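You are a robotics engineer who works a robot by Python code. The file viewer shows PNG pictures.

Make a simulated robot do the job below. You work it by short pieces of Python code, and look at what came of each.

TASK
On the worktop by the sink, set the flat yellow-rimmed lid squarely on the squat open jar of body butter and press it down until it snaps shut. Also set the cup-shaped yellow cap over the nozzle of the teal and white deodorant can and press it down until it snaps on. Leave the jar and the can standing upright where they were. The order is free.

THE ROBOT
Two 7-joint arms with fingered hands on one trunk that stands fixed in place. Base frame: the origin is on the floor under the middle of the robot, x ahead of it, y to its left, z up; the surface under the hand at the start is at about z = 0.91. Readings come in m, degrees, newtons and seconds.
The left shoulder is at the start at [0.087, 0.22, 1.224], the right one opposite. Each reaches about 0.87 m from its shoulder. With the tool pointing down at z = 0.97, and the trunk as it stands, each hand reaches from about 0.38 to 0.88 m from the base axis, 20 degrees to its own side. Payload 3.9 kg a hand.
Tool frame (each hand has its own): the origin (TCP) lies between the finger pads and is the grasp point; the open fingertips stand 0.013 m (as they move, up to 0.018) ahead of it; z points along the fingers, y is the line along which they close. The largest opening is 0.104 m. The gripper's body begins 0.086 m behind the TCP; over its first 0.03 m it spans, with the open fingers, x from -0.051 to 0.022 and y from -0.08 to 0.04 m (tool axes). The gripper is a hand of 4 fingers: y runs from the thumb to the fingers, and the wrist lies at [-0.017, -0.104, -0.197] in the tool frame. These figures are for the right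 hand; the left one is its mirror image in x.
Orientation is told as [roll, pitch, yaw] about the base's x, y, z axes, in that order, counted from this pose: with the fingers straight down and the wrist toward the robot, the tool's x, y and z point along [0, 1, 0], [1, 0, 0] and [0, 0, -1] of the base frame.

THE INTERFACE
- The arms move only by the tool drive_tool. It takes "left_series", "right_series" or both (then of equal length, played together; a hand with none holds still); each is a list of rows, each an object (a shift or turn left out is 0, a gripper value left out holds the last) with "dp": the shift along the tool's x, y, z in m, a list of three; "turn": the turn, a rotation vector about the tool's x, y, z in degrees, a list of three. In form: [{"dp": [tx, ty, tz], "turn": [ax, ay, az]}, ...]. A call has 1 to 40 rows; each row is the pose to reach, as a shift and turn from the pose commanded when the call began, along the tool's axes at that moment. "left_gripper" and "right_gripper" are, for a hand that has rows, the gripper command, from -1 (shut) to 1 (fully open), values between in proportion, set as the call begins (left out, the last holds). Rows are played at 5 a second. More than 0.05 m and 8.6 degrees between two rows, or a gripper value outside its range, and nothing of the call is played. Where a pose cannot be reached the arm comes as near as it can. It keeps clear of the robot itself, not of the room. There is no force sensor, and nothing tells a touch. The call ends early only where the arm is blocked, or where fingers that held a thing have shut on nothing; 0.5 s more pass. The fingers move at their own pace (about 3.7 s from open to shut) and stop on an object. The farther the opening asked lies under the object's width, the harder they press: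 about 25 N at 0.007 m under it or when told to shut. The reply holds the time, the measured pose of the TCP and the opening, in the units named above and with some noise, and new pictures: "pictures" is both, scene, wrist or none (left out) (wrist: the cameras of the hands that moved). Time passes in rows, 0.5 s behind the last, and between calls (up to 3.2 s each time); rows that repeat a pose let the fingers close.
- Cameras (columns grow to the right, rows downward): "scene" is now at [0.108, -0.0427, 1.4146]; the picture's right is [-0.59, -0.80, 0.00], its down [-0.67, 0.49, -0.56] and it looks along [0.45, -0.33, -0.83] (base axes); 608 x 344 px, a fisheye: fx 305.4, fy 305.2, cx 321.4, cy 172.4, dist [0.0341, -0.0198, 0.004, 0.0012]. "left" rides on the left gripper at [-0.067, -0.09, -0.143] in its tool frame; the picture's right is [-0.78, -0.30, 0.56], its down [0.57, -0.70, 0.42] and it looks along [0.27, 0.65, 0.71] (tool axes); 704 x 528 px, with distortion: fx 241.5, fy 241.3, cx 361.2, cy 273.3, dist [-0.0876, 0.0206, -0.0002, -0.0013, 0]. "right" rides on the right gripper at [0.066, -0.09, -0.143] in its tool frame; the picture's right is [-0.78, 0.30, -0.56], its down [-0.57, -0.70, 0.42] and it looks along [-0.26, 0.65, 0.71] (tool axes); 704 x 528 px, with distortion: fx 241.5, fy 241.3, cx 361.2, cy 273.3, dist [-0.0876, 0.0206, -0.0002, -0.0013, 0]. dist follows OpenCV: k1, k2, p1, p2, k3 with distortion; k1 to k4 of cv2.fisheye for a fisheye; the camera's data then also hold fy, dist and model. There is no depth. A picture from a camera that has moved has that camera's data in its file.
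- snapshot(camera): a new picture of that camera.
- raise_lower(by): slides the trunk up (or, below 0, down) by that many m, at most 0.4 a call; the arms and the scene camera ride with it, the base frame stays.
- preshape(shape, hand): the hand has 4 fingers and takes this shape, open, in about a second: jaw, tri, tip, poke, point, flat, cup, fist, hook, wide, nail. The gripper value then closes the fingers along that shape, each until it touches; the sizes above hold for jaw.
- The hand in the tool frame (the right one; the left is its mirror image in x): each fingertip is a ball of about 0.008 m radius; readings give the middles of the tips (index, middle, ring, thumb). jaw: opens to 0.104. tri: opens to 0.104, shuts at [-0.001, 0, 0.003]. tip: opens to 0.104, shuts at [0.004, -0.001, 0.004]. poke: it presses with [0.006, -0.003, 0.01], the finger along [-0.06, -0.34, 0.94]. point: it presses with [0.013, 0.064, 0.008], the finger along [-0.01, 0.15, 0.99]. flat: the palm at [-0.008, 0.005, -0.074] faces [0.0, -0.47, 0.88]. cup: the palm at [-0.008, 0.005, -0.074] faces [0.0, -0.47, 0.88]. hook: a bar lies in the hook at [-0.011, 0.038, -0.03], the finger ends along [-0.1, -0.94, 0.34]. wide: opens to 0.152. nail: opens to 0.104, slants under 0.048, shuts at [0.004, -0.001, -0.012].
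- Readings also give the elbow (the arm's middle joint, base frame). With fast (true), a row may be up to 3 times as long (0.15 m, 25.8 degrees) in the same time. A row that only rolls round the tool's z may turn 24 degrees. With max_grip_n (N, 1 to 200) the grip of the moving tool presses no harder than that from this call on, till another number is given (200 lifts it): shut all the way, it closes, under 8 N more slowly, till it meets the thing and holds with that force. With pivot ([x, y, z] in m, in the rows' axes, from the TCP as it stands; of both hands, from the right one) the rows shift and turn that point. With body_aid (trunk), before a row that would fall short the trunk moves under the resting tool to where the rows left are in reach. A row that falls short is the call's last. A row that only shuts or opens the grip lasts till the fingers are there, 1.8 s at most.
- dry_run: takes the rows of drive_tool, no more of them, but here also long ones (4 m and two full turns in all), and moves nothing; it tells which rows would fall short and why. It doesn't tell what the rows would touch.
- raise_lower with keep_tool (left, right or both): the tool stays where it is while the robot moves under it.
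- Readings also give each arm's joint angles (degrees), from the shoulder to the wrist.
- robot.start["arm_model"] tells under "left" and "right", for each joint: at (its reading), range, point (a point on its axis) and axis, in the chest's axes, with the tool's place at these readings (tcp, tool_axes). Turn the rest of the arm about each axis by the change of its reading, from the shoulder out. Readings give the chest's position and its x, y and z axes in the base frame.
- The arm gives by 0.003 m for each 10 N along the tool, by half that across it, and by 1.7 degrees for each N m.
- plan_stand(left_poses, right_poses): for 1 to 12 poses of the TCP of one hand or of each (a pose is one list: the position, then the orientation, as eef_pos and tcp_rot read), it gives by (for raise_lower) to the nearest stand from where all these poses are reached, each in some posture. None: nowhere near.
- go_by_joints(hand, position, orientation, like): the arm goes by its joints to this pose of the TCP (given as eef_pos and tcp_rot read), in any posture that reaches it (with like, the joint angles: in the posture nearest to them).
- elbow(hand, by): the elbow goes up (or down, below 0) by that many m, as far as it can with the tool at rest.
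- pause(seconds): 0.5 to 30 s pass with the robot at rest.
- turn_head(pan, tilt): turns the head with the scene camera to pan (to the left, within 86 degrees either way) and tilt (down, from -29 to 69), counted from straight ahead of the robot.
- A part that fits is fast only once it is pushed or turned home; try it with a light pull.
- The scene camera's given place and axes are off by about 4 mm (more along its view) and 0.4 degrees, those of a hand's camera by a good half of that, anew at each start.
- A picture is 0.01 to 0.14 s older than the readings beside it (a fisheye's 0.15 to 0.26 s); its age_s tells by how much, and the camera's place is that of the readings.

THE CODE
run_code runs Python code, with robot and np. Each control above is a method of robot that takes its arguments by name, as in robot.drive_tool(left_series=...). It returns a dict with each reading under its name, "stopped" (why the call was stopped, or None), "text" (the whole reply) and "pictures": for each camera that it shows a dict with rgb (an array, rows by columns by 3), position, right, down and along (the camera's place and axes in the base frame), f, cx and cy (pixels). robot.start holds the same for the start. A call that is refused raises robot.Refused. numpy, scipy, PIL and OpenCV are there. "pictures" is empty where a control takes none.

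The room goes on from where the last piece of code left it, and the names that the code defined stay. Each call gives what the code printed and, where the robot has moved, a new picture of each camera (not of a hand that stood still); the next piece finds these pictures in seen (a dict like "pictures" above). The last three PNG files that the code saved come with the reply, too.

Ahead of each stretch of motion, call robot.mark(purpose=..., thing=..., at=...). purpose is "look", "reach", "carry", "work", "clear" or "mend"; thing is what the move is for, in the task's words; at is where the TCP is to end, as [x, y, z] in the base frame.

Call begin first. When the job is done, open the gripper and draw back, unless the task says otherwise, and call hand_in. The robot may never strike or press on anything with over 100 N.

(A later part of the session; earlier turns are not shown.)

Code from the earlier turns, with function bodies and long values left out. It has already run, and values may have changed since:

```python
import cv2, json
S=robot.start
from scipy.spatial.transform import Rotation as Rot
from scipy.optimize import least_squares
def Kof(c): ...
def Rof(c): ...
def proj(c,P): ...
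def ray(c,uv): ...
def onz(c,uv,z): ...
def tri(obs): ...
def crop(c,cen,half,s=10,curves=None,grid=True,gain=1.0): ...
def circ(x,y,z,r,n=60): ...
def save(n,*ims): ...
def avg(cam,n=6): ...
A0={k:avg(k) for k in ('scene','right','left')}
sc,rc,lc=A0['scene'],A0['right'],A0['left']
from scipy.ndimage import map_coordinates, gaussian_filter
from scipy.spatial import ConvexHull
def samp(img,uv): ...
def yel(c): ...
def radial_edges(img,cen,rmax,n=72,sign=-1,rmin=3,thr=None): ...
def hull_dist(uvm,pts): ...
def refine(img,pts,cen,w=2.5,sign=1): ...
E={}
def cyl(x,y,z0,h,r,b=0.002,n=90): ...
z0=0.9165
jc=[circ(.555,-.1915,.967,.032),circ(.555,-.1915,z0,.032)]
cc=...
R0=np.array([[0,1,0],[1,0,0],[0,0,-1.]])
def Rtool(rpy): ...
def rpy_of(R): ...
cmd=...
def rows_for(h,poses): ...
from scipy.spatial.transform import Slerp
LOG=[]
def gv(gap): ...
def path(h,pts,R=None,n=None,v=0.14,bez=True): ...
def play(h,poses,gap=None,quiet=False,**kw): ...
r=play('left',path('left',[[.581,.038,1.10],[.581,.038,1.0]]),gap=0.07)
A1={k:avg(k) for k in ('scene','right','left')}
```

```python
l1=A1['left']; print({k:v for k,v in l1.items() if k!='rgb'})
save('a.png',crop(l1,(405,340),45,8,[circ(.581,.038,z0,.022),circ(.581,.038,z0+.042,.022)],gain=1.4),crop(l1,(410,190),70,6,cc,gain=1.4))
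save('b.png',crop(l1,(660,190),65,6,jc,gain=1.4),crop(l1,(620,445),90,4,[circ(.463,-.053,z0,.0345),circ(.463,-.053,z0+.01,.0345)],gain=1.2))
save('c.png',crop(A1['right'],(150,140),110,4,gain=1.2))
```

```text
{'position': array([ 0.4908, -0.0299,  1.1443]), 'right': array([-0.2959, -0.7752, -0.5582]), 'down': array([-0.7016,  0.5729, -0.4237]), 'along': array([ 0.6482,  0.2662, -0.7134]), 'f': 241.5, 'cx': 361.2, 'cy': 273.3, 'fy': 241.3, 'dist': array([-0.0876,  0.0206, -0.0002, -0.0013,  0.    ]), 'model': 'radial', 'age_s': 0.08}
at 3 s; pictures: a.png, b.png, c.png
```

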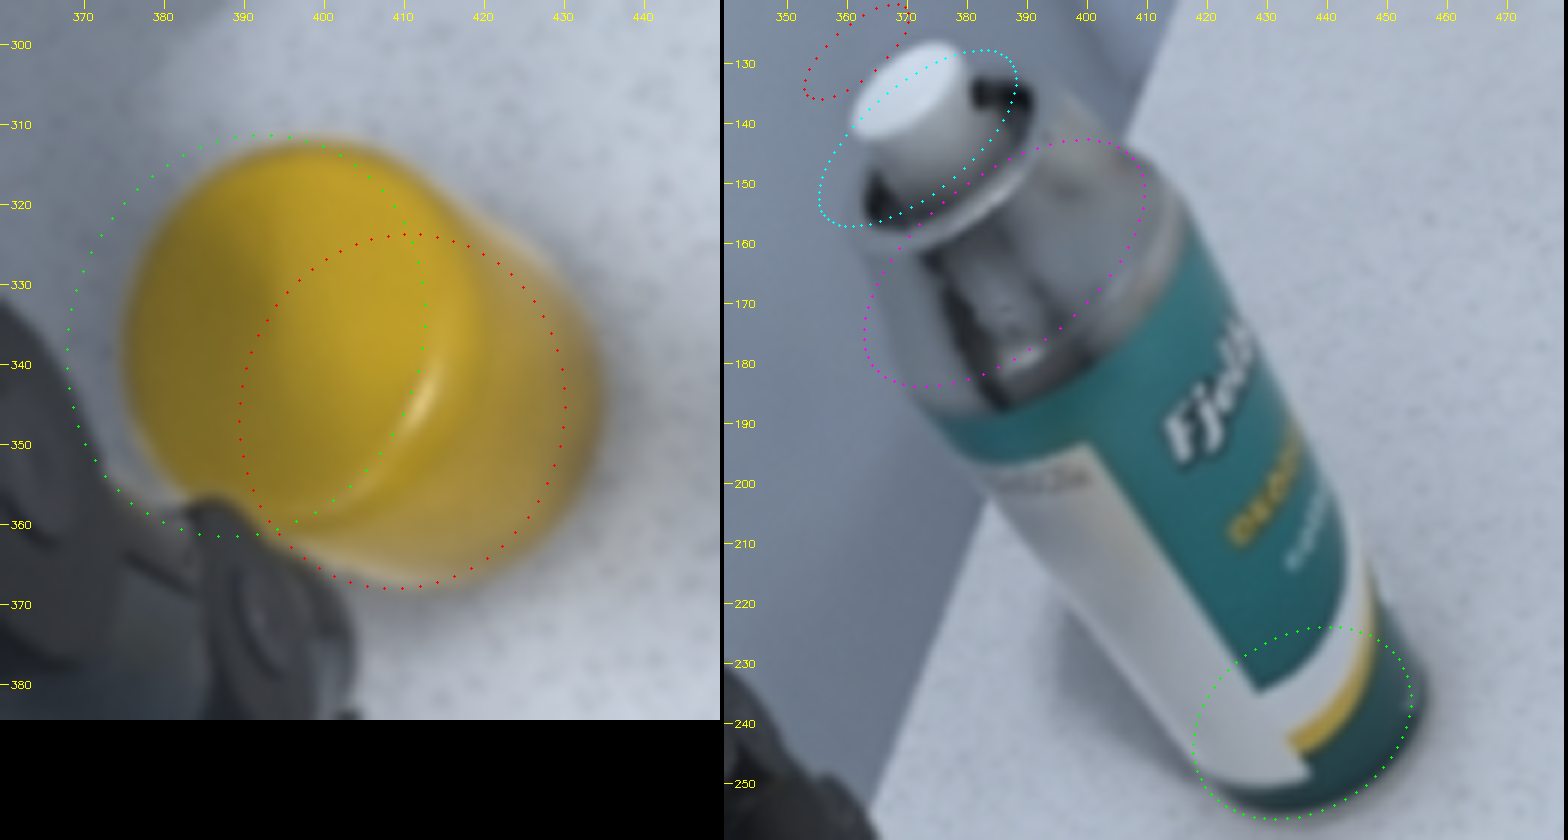

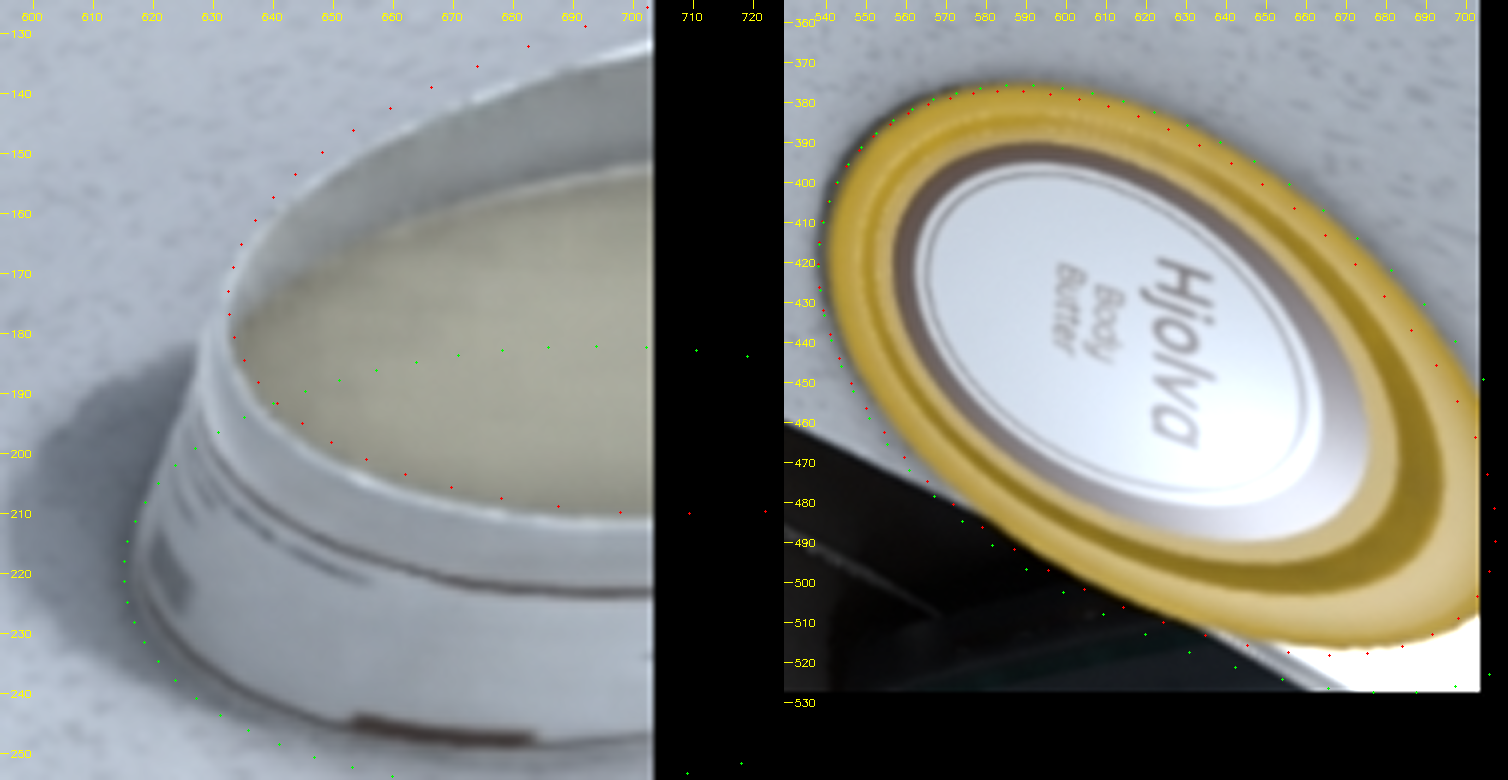

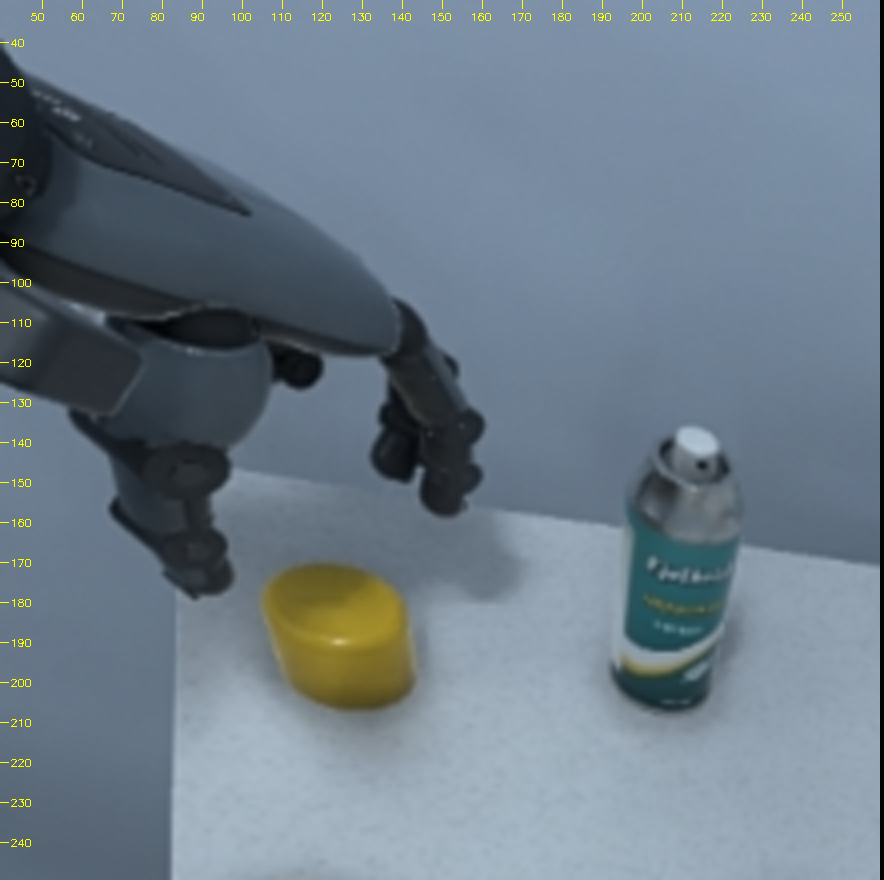

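```python
def tips(r,h): return np.array(r[h+'_eef_pos'])+np.array(r[h+'_fingertips'])@Rtool(r[h+'_tcp_rot']).T
def ball(c,p,rad=0.008,n=30):
    d=p-c['position']; d/=np.linalg.norm(d); a=np.cross(d,[0,0,1.]); a/=np.linalg.norm(a); b=np.cross(d,a)
    t=np.linspace(0,2*np.pi,n,endpoint=False); return p+rad*(np.cos(t)[:,None]*a+np.sin(t)[:,None]*b)
r1=r
def tc(c,rr,h): return [ball(c,p) for p in tips(rr,h)]
save('a.png',crop(lc,(350,265),30,8,tc(lc,S,'left'),gain=2),crop(lc,(400,400),30,8,tc(lc,S,'left'),gain=2),crop(l1,(355,275),30,8,tc(l1,r1,'left'),gain=2),crop(l1,(390,375),30,8,tc(l1,r1,'left'),gain=2))
save('b.png',crop(rc,(375,265),30,8,tc(rc,S,'right'),gain=1.6),crop(rc,(325,400),30,8,tc(rc,S,'right'),gain=1.6),crop(A1['right'],(120,150),50,6,tc(A1['right'],r1,'left'),gain=1.8))
save('c.png',crop(sc,(35,110),40,6,tc(sc,S,'left'),gain=2),crop(sc,(368,15),25,10,tc(sc,S,'right'),gain=2),crop(A1['scene'],(150,150),30,8,tc(A1['scene'],r1,'left'),gain=1.8))
```

```text
at 3 s; pictures: a.png, b.png, c.png
```

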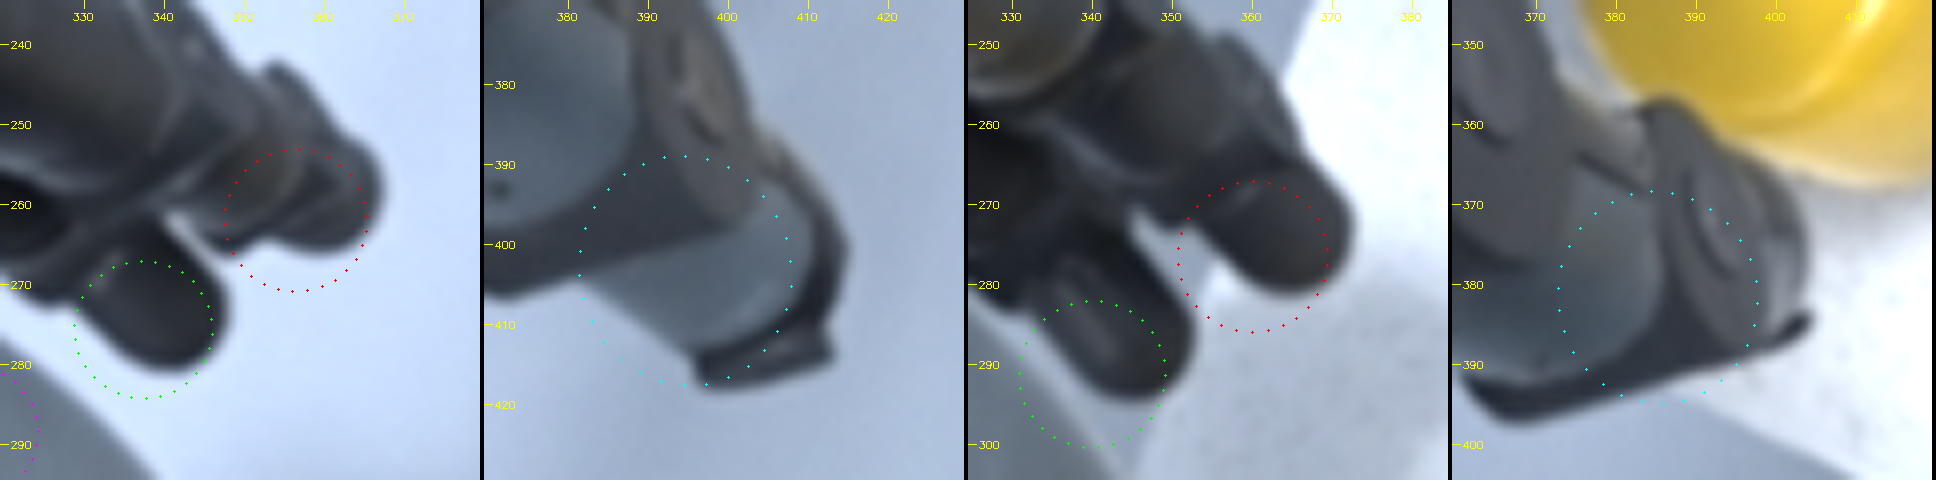

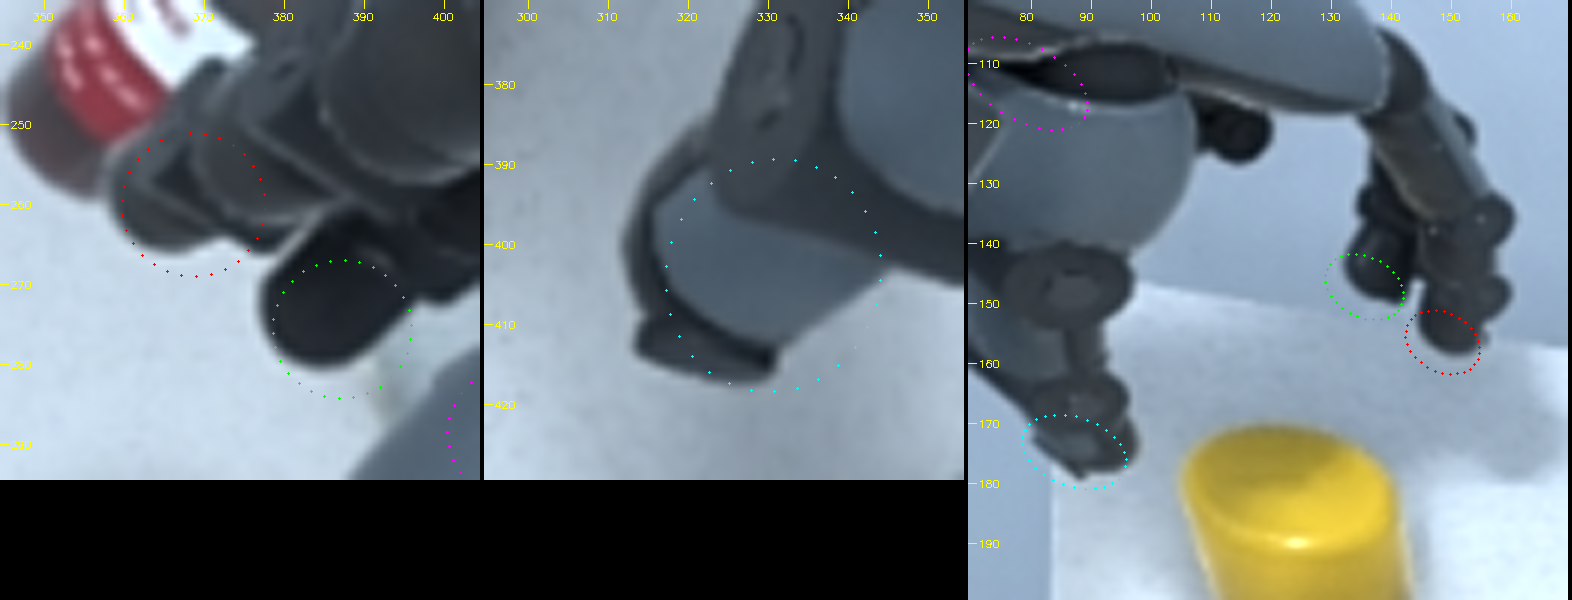

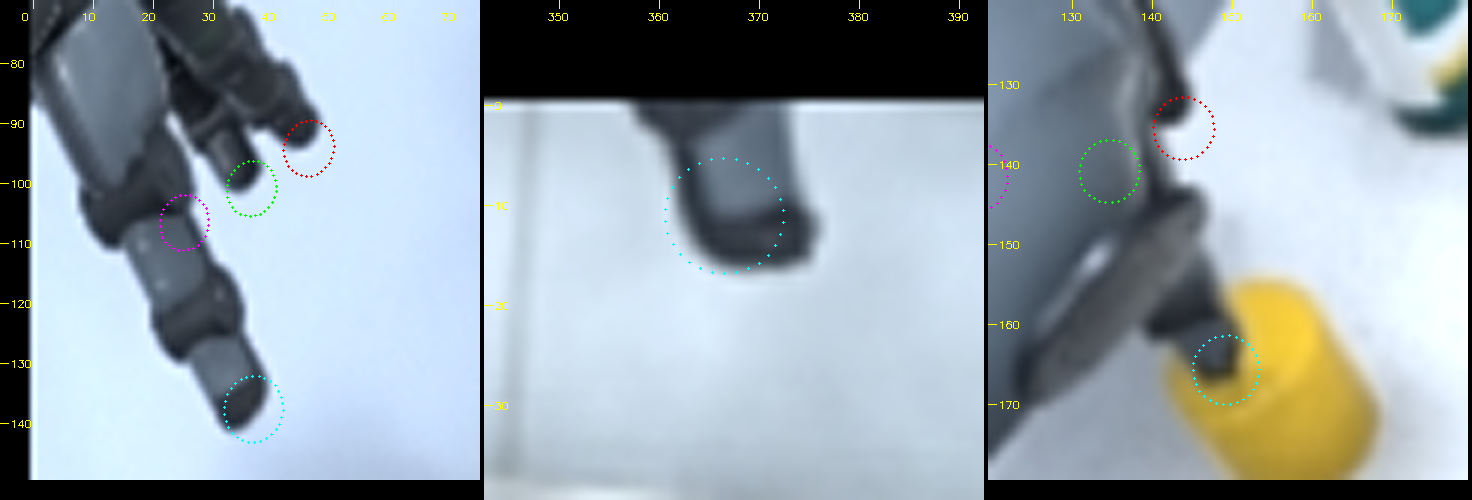

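```python
def rect(c,z,x0=0.35,x1=0.95,y0=-0.4,y1=0.2,res=0.001):
    xs=np.arange(x1,x0,-res); ys=np.arange(y1,y0,-res)
    X,Y=np.meshgrid(xs,ys,indexing='ij'); P=np.c_[X.ravel(),Y.ravel(),np.full(X.size,z)]
    uv=proj(c,P).astype(np.float32).reshape(*X.shape,2)
    return cv2.remap(c['rgb'].astype(np.float32),uv[...,0],uv[...,1],cv2.INTER_CUBIC)
def hp(a,s=6): 
    g=a.mean(2); return gaussian_filter(g,0.8)-gaussian_filter(g,s)
ims=[rect(c,0.912) for c in (sc,rc,lc,l1)]
save('a.png',*[np.clip(i*1.3,0,255).astype(np.uint8) for i in ims[:2]])
save('b.png',*[np.clip(i*1.3,0,255).astype(np.uint8) for i in ims[2:]])
save('c.png',*[np.repeat(np.clip(hp(i)*20+128,0,255).astype(np.uint8)[...,None],3,2) for i in ims[1:]])
print(tri([(lc,(533.6,194.8)),(l1,(370,134.3))]),tri([(rc,(213.8,140)),(lc,(533.6,194.8)),(l1,(370,134.3))]))
print(tri([(lc,(542,230.3)),(l1,(400,193.3))]),tri([(lc,(542.3,254)),(l1,(428.3,235.2))]))
```

```text
(array([ 0.67652933, -0.04869449,  1.05952606]), [array([-0.4,  0.7]), array([ 0.3, -1.2])]) (array([ 0.67256541, -0.04615218,  1.0643673 ]), [array([0.5, 2. ]), array([0., 1.]), array([-4.2, -2.5])])
(array([ 0.65426199, -0.04073314,  1.01540742]), [array([-0.3,  0.6]), array([ 0.3, -1. ])]) (array([ 0.65408899, -0.04099648,  0.95201391]), [array([-0.2,  0.8]), array([ 0.2, -1.2])])
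at 3 s; pictures: a.png, b.png, c.png
```

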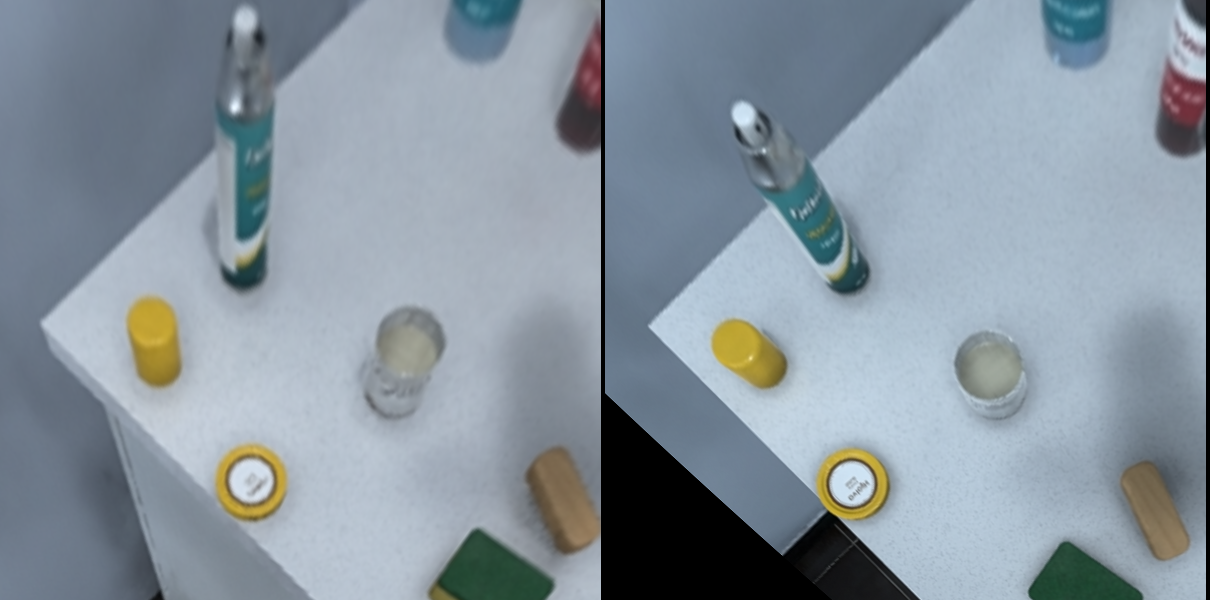

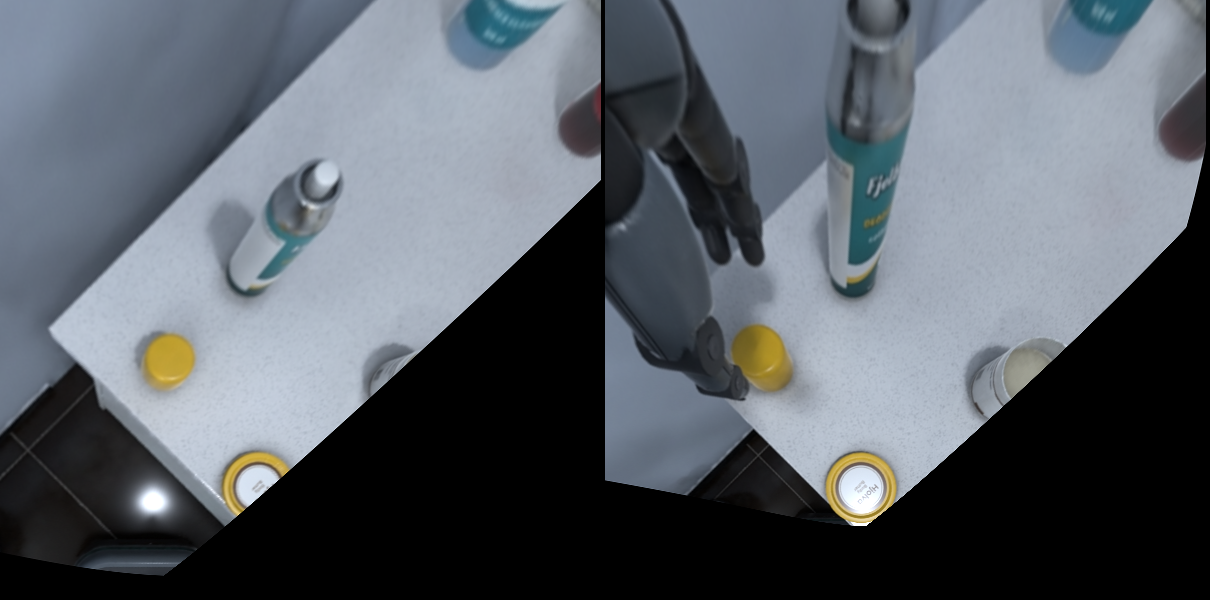

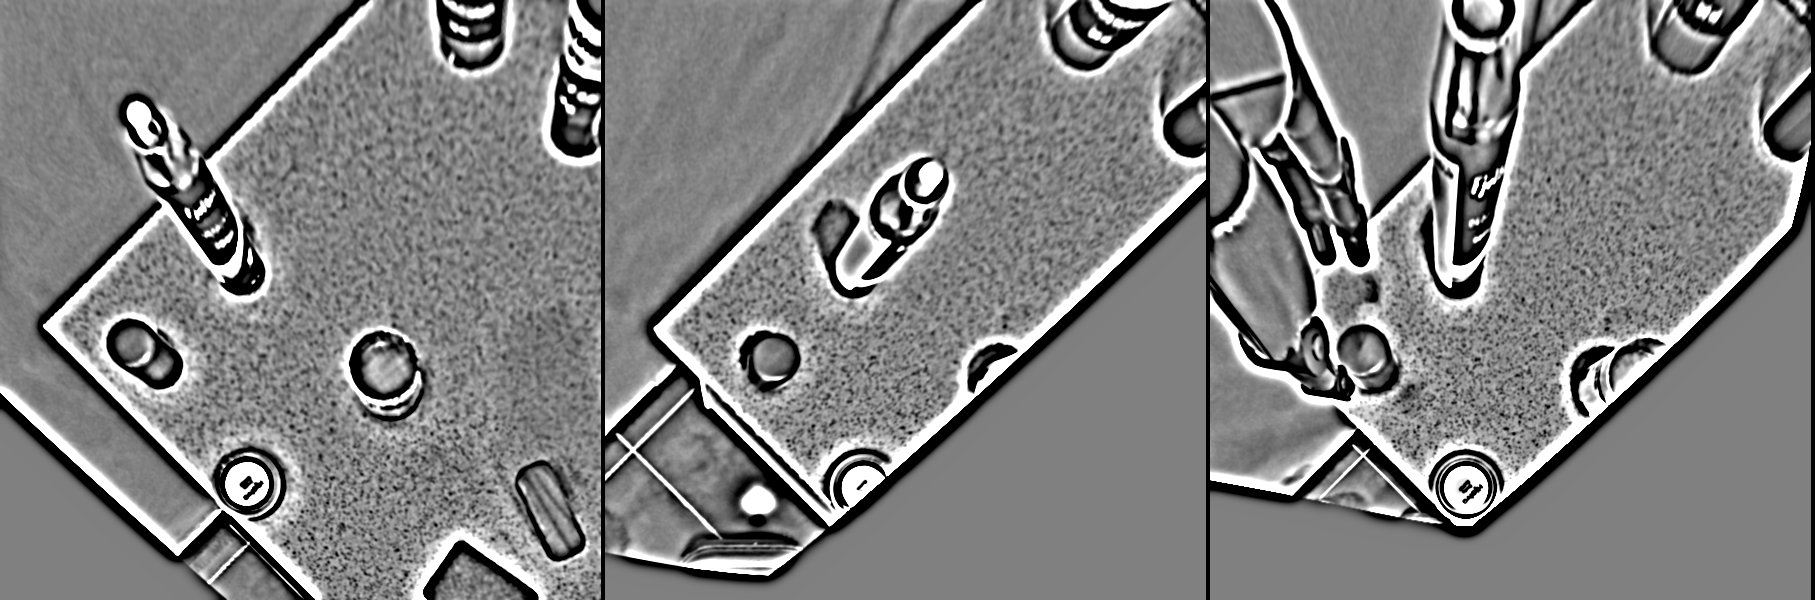

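```python
MO={'scene':np.zeros(6),'right':np.zeros(6),'left':np.zeros(6)}
for D in (A0,A1):
    for k in D: D[k]['name']=k
def adj(c,m=None,extra=None):
    m=MO[c['name']] if m is None else m
    if extra is not None: m=m+extra
    R=Rof(c); d=dict(c); d['position']=np.array(c['position'])+R.T@m[:3]
    Rn=(R.T@Rot.from_rotvec(m[3:]).as_matrix()).T
    d['right'],d['down'],d['along']=Rn; return d
def match(ca,cb,z=0.912,w=16,sr=12,thr=0.5,box=(0.35,0.95,-0.4,0.2)):
    x0,x1,y0,y1=box
    ra,rb=rect(ca,z,*box),rect(cb,z,*box)
    a=hp(ra,3).astype(np.float32); b=hp(rb,3).astype(np.float32); out=[]
    for i in range(w+sr,a.shape[0]-w-sr,20):
        for j in range(w+sr,a.shape[1]-w-sr,20):
            t=a[i-w:i+w+1,j-w:j+w+1]; s=b[i-w-sr:i+w+sr+1,j-w-sr:j+w+sr+1]
            if np.abs(t).max()>14 or t.std()<0.1 or np.abs(s[sr//2:-sr//2,sr//2:-sr//2]).max()>14 or s.std()<0.1 or ra[i,j].mean()<70 or rb[i,j].mean()<70: continue
            X,Y=x1-i*.001,y1-j*.001
            if X+Y>0.765 or X-Y<0.48: continue
            m=cv2.matchTemplate(s,t,cv2.TM_CCOEFF_NORMED); u,v=np.unravel_index(m.argmax(),m.shape)
            if m[u,v]<thr or not(0<u<2*sr and 0<v<2*sr): continue
            du=.5*(m[u-1,v]-m[u+1,v])/(m[u-1,v]-2*m[u,v]+m[u+1,v]); dv=.5*(m[u,v-1]-m[u,v+1])/(m[u,v-1]-2*m[u,v]+m[u,v+1])
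            out.append(np.r_[proj(ca,[X,Y,z])[0],proj(cb,[X-(u+du-sr)*.001,Y-(v+dv-sr)*.001,z])[0],m[u,v]])
    return np.array(out)
V={'s0':sc,'r0':rc,'l0':lc,'l1':l1}
M={}
for a,b in (('l1','l0'),('l1','r0'),('l0','r0'),('r0','s0'),('l0','s0')):
    M[a,b]=match(V[a],V[b],thr=0.42 if b=='s0' else 0.5); print(a,b,len(M[a,b]),M[a,b][:,4].mean() if len(M[a,b]) else 0)
PT={'noz':{'s0':(155.7,81),'r0':(213.8,140),'l0':(533.6,194.8),'l1':(370,134.3)},
 'lab1':{'l0':(542,230.3),'l1':(400,193.3),'s0':(162.7,104)},'lab2':{'l0':(542.3,254),'l1':(428.3,235.2),'s0':(172.8,124)},
 'corner':{'s0':(111,187.6),'r0':(84.3,144.3),'l0':(449,346.3)}}
def camray(c,uv): return ray(c,uv)@Rof(c).T
def bundle():
    names=list(V); pn=list(PT)
    RA={k:(camray(V[k[0]],m[:,:2]),camray(V[k[1]],m[:,2:4])) for k,m in M.items() if len(m)}
    p0=np.r_[np.zeros(18),0.912,np.zeros(6*len(names)),np.concatenate([tri([(V[v],uv) for v,uv in PT[n].items()])[0] for n in pn])]
    def un(p):
        mo=dict(zip(('scene','right','left'),p[:18].reshape(3,6))); ex=p[19:19+6*len(names)].reshape(-1,6)
        return mo,p[18],ex,{n:adj(V[n],mo[V[n]['name']],e) for n,e in zip(names,ex)},p[19+6*len(names):].reshape(-1,3)
    def f(p,show=False):
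        mo,z,ex,C,X=un(p); res=[]
        for k,(da,db) in RA.items():
            Q=[]
            for n,d in zip(k,(da,db)):
                d=d@Rof(C[n]); o=C[n]['position']; Q.append(o+d*((z-o[2])/d[:,2])[:,None])
            e=(Q[0]-Q[1])[:,:2]; res.append(e.ravel()/(0.0015 if k[1][0]=='s' else 0.0006))
            if show: print(k,len(e),np.median(np.abs(e),0).round(5))
        for n,x in zip(pn,X):
            ee=[(proj(C[v],x)[0]-uv) for v,uv in PT[n].items()]; res+= [e/0.5 for e in ee]
            if show: print(n,x.round(4),np.round(ee,1).tolist())
        for k,m in mo.items(): res.append(m/(np.r_[.004,.004,.006,[.007]*3] if k=='scene' else np.r_[.0025,.0025,.0035,[.004]*3]))
        res.append((ex/np.r_[[.0002]*3,[.0005]*3]).ravel())
        return np.concatenate(res)
    s=least_squares(f,p0,x_scale=0.001,loss='soft_l1',f_scale=1.5); f(s.x,True)
    mo,z,ex,C,X=un(s.x); sd=np.sqrt(np.diag(np.linalg.inv(s.jac.T@s.jac)))
    for i,k in enumerate(mo): print(k,(mo[k][:3]*1000).round(1),np.degrees(mo[k][3:]).round(2),'sd',(sd[6*i:6*i+3]*1000).round(1))
    print('z',z,sd[18]); MO.update(mo); return z,C,dict(zip(pn,X))
z0,C,X=bundle()
```

```text
l1 l0 184 0.8232728832441828
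l1 r0 200 0.7359989845752716
l0 r0 185 0.7632283275191848
r0 s0 279 0.5797577653093577
l0 s0 160 0.5550656573846936
('l1', 'l0') 184 [0.00011 0.00012]
('l1', 'r0') 200 [0.00012 0.00013]
('l0', 'r0') 185 [0.00012 0.00011]
('r0', 's0') 279 [0.00036 0.00024]
('l0', 's0') 160 [0.00047 0.00034]
noz [ 0.6766 -0.044   1.0607] [[-0.1, -0.1], [0.1, -0.0], [0.2, -0.1], [-0.1, 0.2]]
lab1 [ 0.6551 -0.0362  1.0159] [[0.0, -0.2], [0.2, 0.2], [-0.5, -0.2]]
lab2 [ 0.655  -0.0362  0.9521] [[0.0, 0.1], [0.1, -0.2], [-0.3, 0.4]]
corner [0.6248 0.1593 0.9068] [[0.3, 0.3], [-0.0, -0.2], [0.0, -0.1]]
scene [-1.2  1.   4.4] [-0.09  0.16 -0.29] sd [2.3 1.9 2.5]
right [1.8 3.2 0.3] [-0.01 -0.06 -0.07] sd [1.8 2.3 2.4]
left [-3.9  0.4  0.8] [-0.22 -0.1   0.18] sd [2.5 1.8 2.3]
z 0.9073135205997626 0.002402209259302322
at 3 s; pictures: none, as the robot has not moved
```

```python
C['r1']=adj(A1['right']); C['s1']=adj(A1['scene'])
for nm,obs,ref in (('idx1',[('l1',(364.5,273)),('r1',(150.3,154))],tips(r1,'left')[0]),('mid1',[('l1',(345,287)),('r1',(137.5,145))],tips(r1,'left')[1]),
   ('idx0',[('l0',(360,258.5)),('s0',(44,90.3))],tips(S,'left')[0]),('mid0',[('l0',(340.3,273.5)),('s0',(34.2,97.5))],tips(S,'left')[1])):
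    p,e=tri([(C[v],uv) for v,uv in obs]); print(nm,((p-ref)*1000).round(1),e)
p=radial_edges(yel(l1),(405,340),40,thr=25); p=p[~((p[:,0]<400)&(p[:,1]>352))]
E['cap','l1']=refine(gaussian_filter(l1['rgb'][...,2].astype(float),0.5),p,np.array((405,340)))
ob=[(C['s0'],E['cap','s']),(C['r0'],E['cap','r']),(C['l0'],E['cap','l']),(C['l1'],E['cap','l1'])]
f=least_squares(lambda p:np.concatenate([hull_dist(proj(c,cyl(p[0],p[1],z0,p[2],p[3],p[4])),e) for c,e in ob]),[.585,.04,.043,.022,.003],x_scale=.001,diff_step=1e-4,loss='soft_l1',f_scale=.3)
print('cap',f.x.round(4),f.fun.std()); CAP=f.x
ob=[(C['s0'],E['lid','s']),(C['r0'],E['lid','r']),(C['l0'],E['lid','l'])]
f=least_squares(lambda p:np.concatenate([hull_dist(proj(c,cyl(p[0],p[1],z0,p[2],p[3],.001)),e) for c,e in ob]),[.465,-.05,.01,.0345],x_scale=.001,diff_step=1e-4,loss='soft_l1',f_scale=.3)
print('lid',f.x.round(4),f.fun.std()); LID=f.x
cx,cy=X['noz'][:2]
cc=[circ(cx,cy,1.0607,.0075,24),circ(cx,cy,z0,.0225),circ(cx,cy,1.0255,.0225),circ(cx,cy,1.049,.0145)]
save('c.png',crop(C['s0'],(168,108),45,6,cc,gain=1.3),crop(C['r0'],(210,172),45,6,cc,gain=1.3),crop(C['l0'],(535,228),45,6,cc,gain=1.3))
save('a.png',crop(C['l1'],(405,340),45,8,[circ(*CAP[:2],z0,CAP[3]),circ(*CAP[:2],z0+CAP[2],CAP[3])],gain=1.4),crop(C['l1'],(410,190),70,6,cc,gain=1.4))
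```

```text
idx1 [ 4.3  0.4 -1.7] [array([-0.1, -0.1]), array([-0. ,  0.1])]
mid1 [ 3.6 -0.6 -0.7] [array([-0., -0.]), array([-0.,  0.])]
idx0 [ 1.7 -0.1  1.1] [array([-0. ,  0.1]), array([ 0., -0.])]
mid0 [1.5 0.8 0.6] [array([ 0.1, -0.1]), array([-0.1,  0. ])]
cap [0.5842 0.0409 0.0421 0.0227 0.0026] 0.4556357920905468
lid [ 0.464  -0.0512  0.0075  0.0353] 0.468690418838197
at 3 s; pictures: c.png, a.png
```

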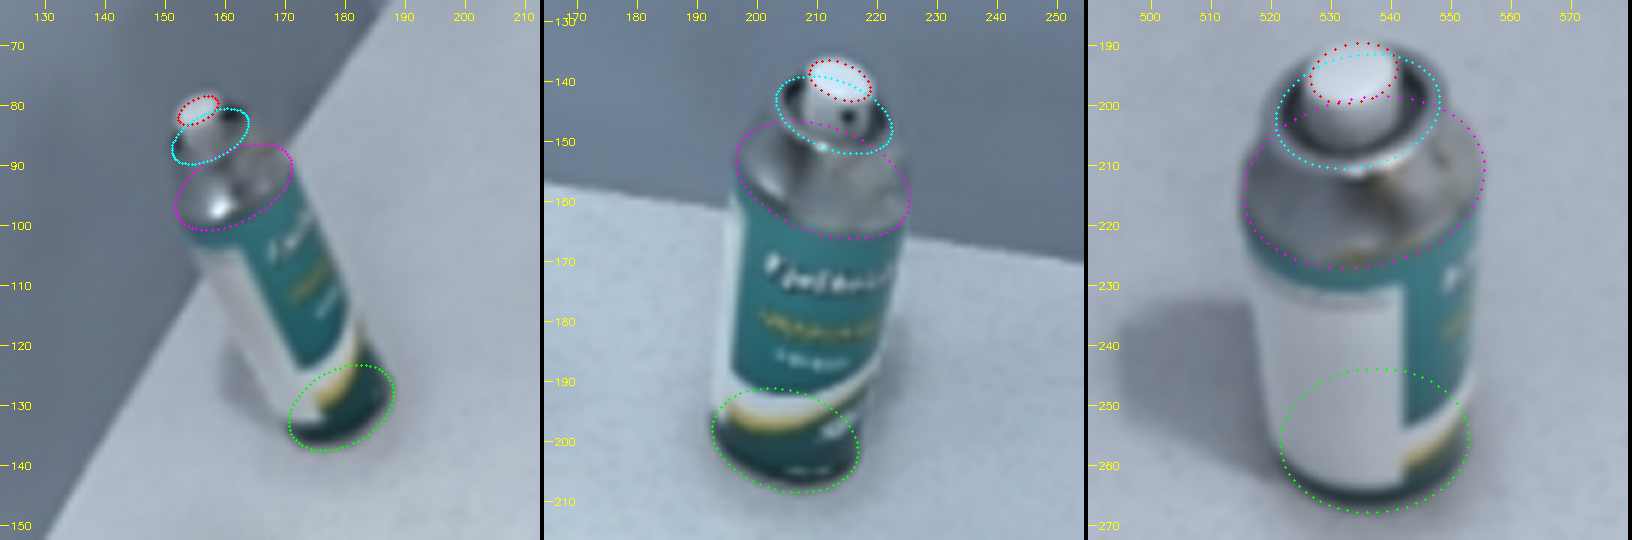

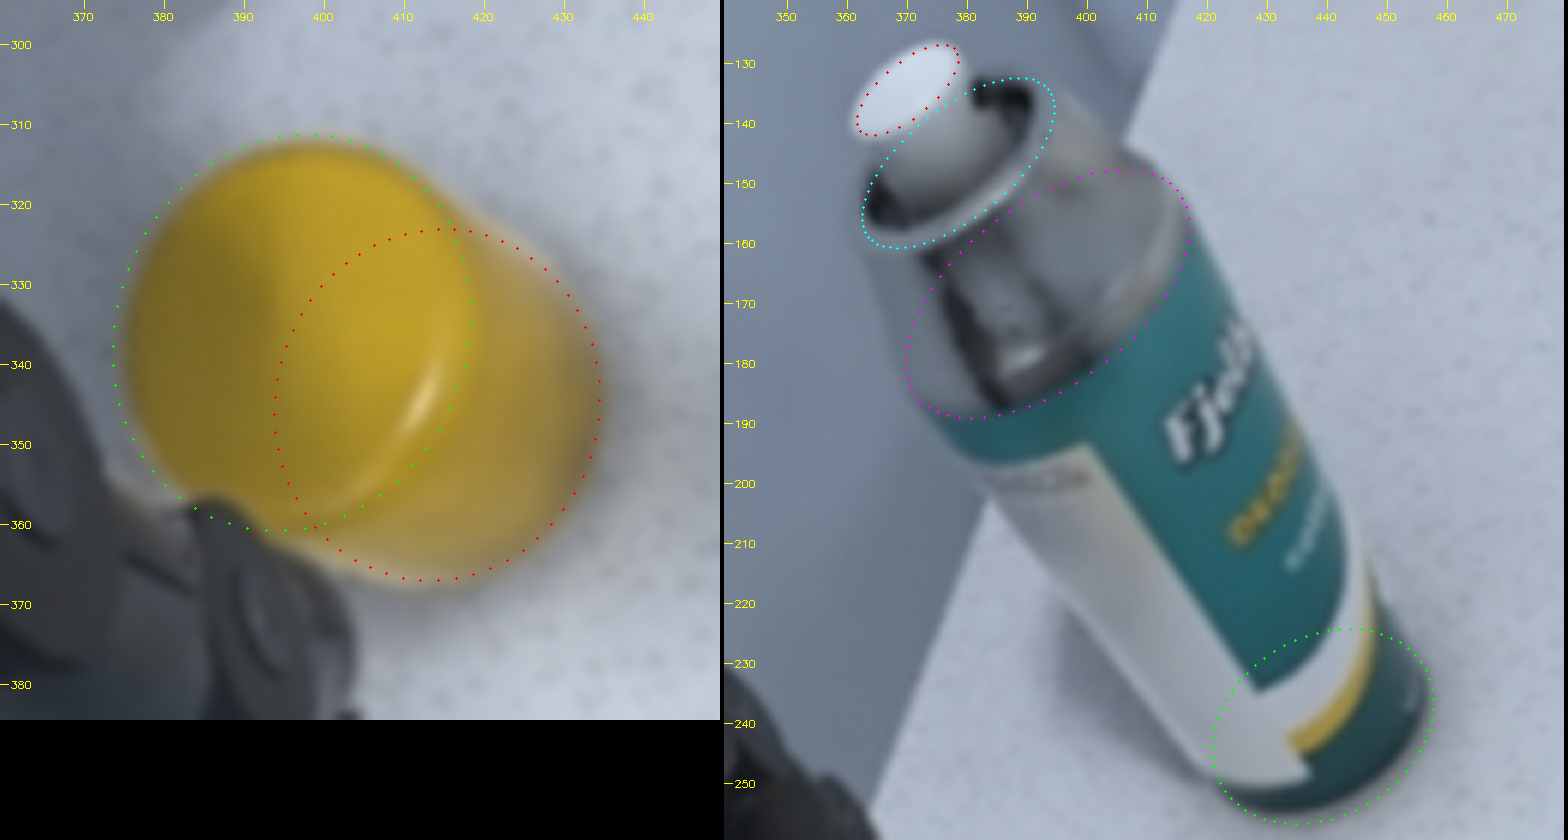

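```python
robot.mark(purpose='reach',thing='cup-shaped yellow cap',at=[0.584,0.0406,0.939])
r=play('left',path('left',[[.5848,.0405,.97],[.5848,.0405,.9375]],n=4))
r=play('left',[tuple(cmd['left'])],gap=0.0)
r2=r
A2={k:dict(avg(k),name=k) for k in ('scene','right','left')}
cv_=[circ(*CAP[:2],z0,CAP[3]),circ(*CAP[:2],z0+CAP[2],CAP[3])]
def show(A,P,curves,fn='a.png',size=0.055,gain=1.4,px=560):
    ims=[]
    for k,c in A.items():
        c=adj(c); uv=proj(c,P)[0]; half=int(np.ptp(proj(c,ball(c,np.array(P,float),size)),axis=0).max()/2)
        if not(0<uv[0]<c['rgb'].shape[1]+20 and 0<uv[1]<c['rgb'].shape[0]+20) or half>180: continue
        ims.append(crop(c,uv,half,max(2,int(round(px/2/half))),curves,gain=gain))
    save(fn,*ims)
show(A2,[*CAP[:2],z0+.025],cv_)
```

```text
t 4.2 cmd [0.5848 0.0405 0.9375] meas [0.5854, 0.0398, 0.9385] d(mm) [ 0.6 -0.7  1. ] [-0.1, 0.1, 0.0] gap 0.07
  tips [[-0.011, 0.0422, 0.0044], [0.0116, 0.0421, 0.0042], [0.0299, -0.0068, -0.0545], [0.0004, -0.0439, 0.0039]] 
  q [47.7, 38.7, -58.1, 110.0, 26.1, -84.2, 71.3] elbow [0.3007, 0.3534, 1.076] chest [0.0002, -0.0003, 1.2146]
t 6.3 cmd [0.5848 0.0405 0.9375] meas [0.5855, 0.0398, 0.9384] d(mm) [ 0.7 -0.7  0.9] [-0.1, 0.0, 0.0] gap 0.0363
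  tips [[-0.0091, 0.0263, 0.0034], [0.0111, 0.0257, 0.0044], [0.0302, -0.0069, -0.0602], [0.0006, -0.0301, 0.0026]] 
  q [47.6, 38.7, -58.1, 110.0, 26.0, -84.2, 71.3] elbow [0.3007, 0.3534, 1.076] chest [0.0002, -0.0003, 1.2146]
at 6 s; pictures: scene, left, a.png
```

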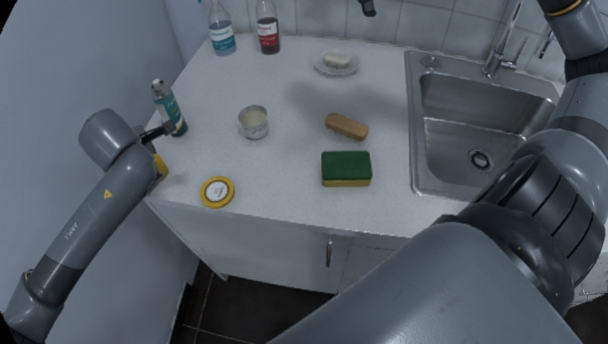

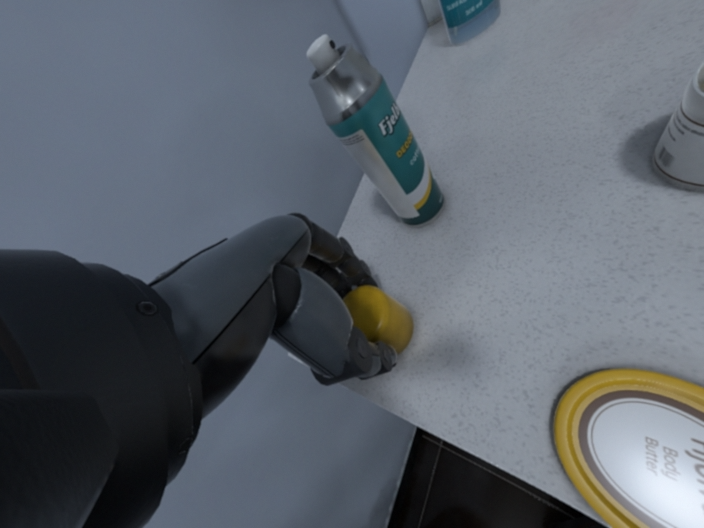

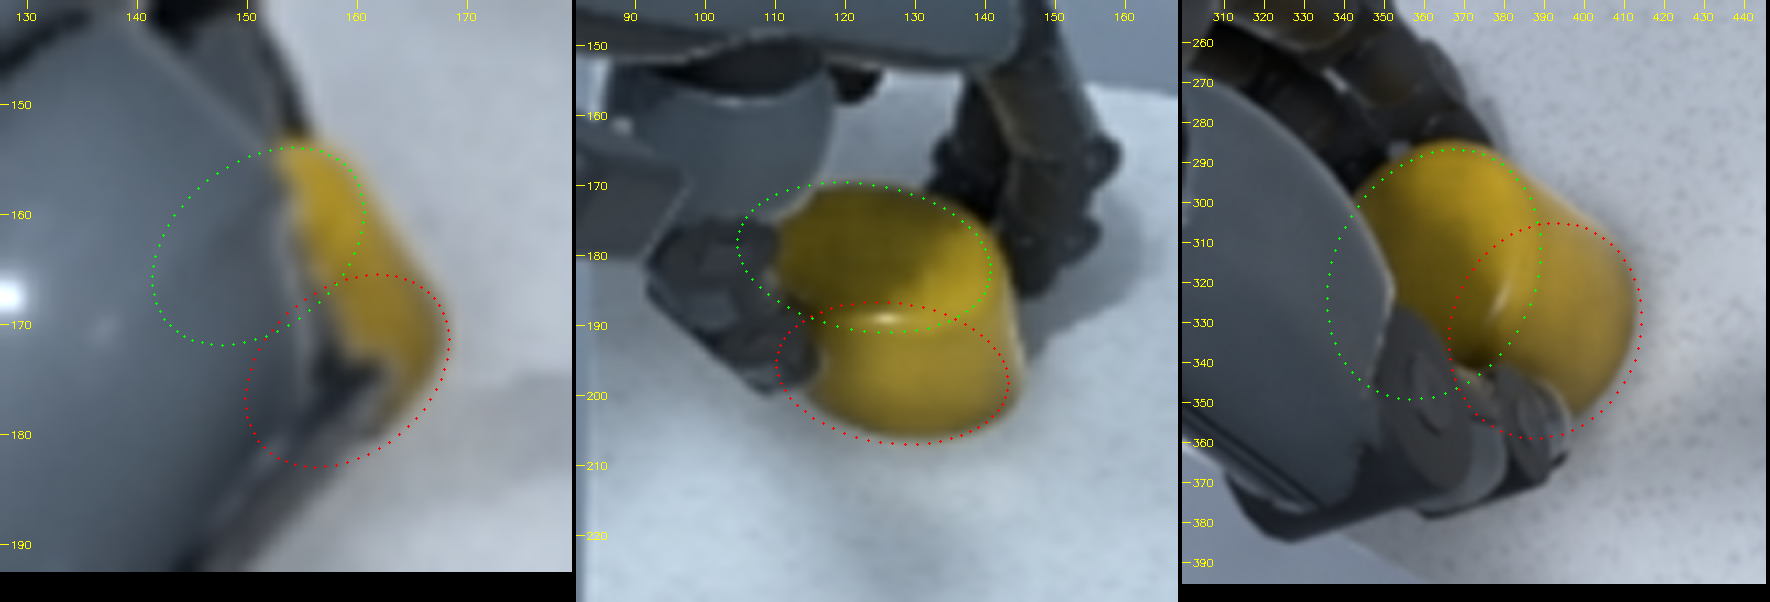

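```python
tgt=np.array([cx-0.0015,cy-0.0003,1.102])
ps=path('left',[[.5848,.0405,1.09],[.59,.036,1.15],[tgt[0],tgt[1],1.135],tgt],v=0.13)
for p,_ in ps: print(p.round(3),round(np.hypot(p[0]-cx,p[1]-cy),3),round(p[2]-0.031-1.0607,3))
assert all(np.hypot(p[0]-cx,p[1]-cy)>0.08 or p[2]-0.031>1.069 for p,_ in ps)
robot.mark(purpose='carry',thing='cup-shaped yellow cap',at=[float(tgt[0]),float(tgt[1]),1.06])
r=play('left',ps); r3=r
A3={k:dict(avg(k),name=k) for k in ('scene','right','left')}
zb=r['left_eef_pos'][2]-0.0311
show(A3,[cx,cy,1.07],[circ(cx,cy,zb,CAP[3]),circ(cx,cy,zb+CAP[2],CAP[3])]+cc,size=0.06)
```

```text
[0.585 0.04  0.944] 0.125 -0.148
[0.585 0.04  0.962] 0.125 -0.129
[0.585 0.04  0.989] 0.124 -0.102
[0.587 0.039 1.023] 0.122 -0.069
[0.591 0.035 1.059] 0.116 -0.032
[0.601 0.025 1.095] 0.102 0.003
[0.621 0.006 1.12 ] 0.075 0.028
[ 0.645 -0.016  1.126] 0.042 0.034
[ 0.664 -0.034  1.12 ] 0.016 0.028
[ 0.674 -0.043  1.108] 0.003 0.017
[ 0.675 -0.044  1.102] 0.002 0.01
t 8.9 cmd [ 0.6751 -0.0443  1.102 ] meas [0.6747, -0.0425, 1.1036] d(mm) [-0.4  1.8  1.6] [0.0, 0.1, 0.0] gap 0.0356
  tips [[-0.0091, 0.0263, 0.0034], [0.0111, 0.0257, 0.0044], [0.03, -0.0039, -0.0637], [0.0006, -0.0301, 0.0026]] 
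  q [75.7, 22.8, -52.4, 81.5, 41.1, -90.3, 62.6] elbow [0.3737, 0.2415, 1.1798] chest [0.0003, -0.0003, 1.2151]
at 9 s; pictures: scene, left, a.png
```

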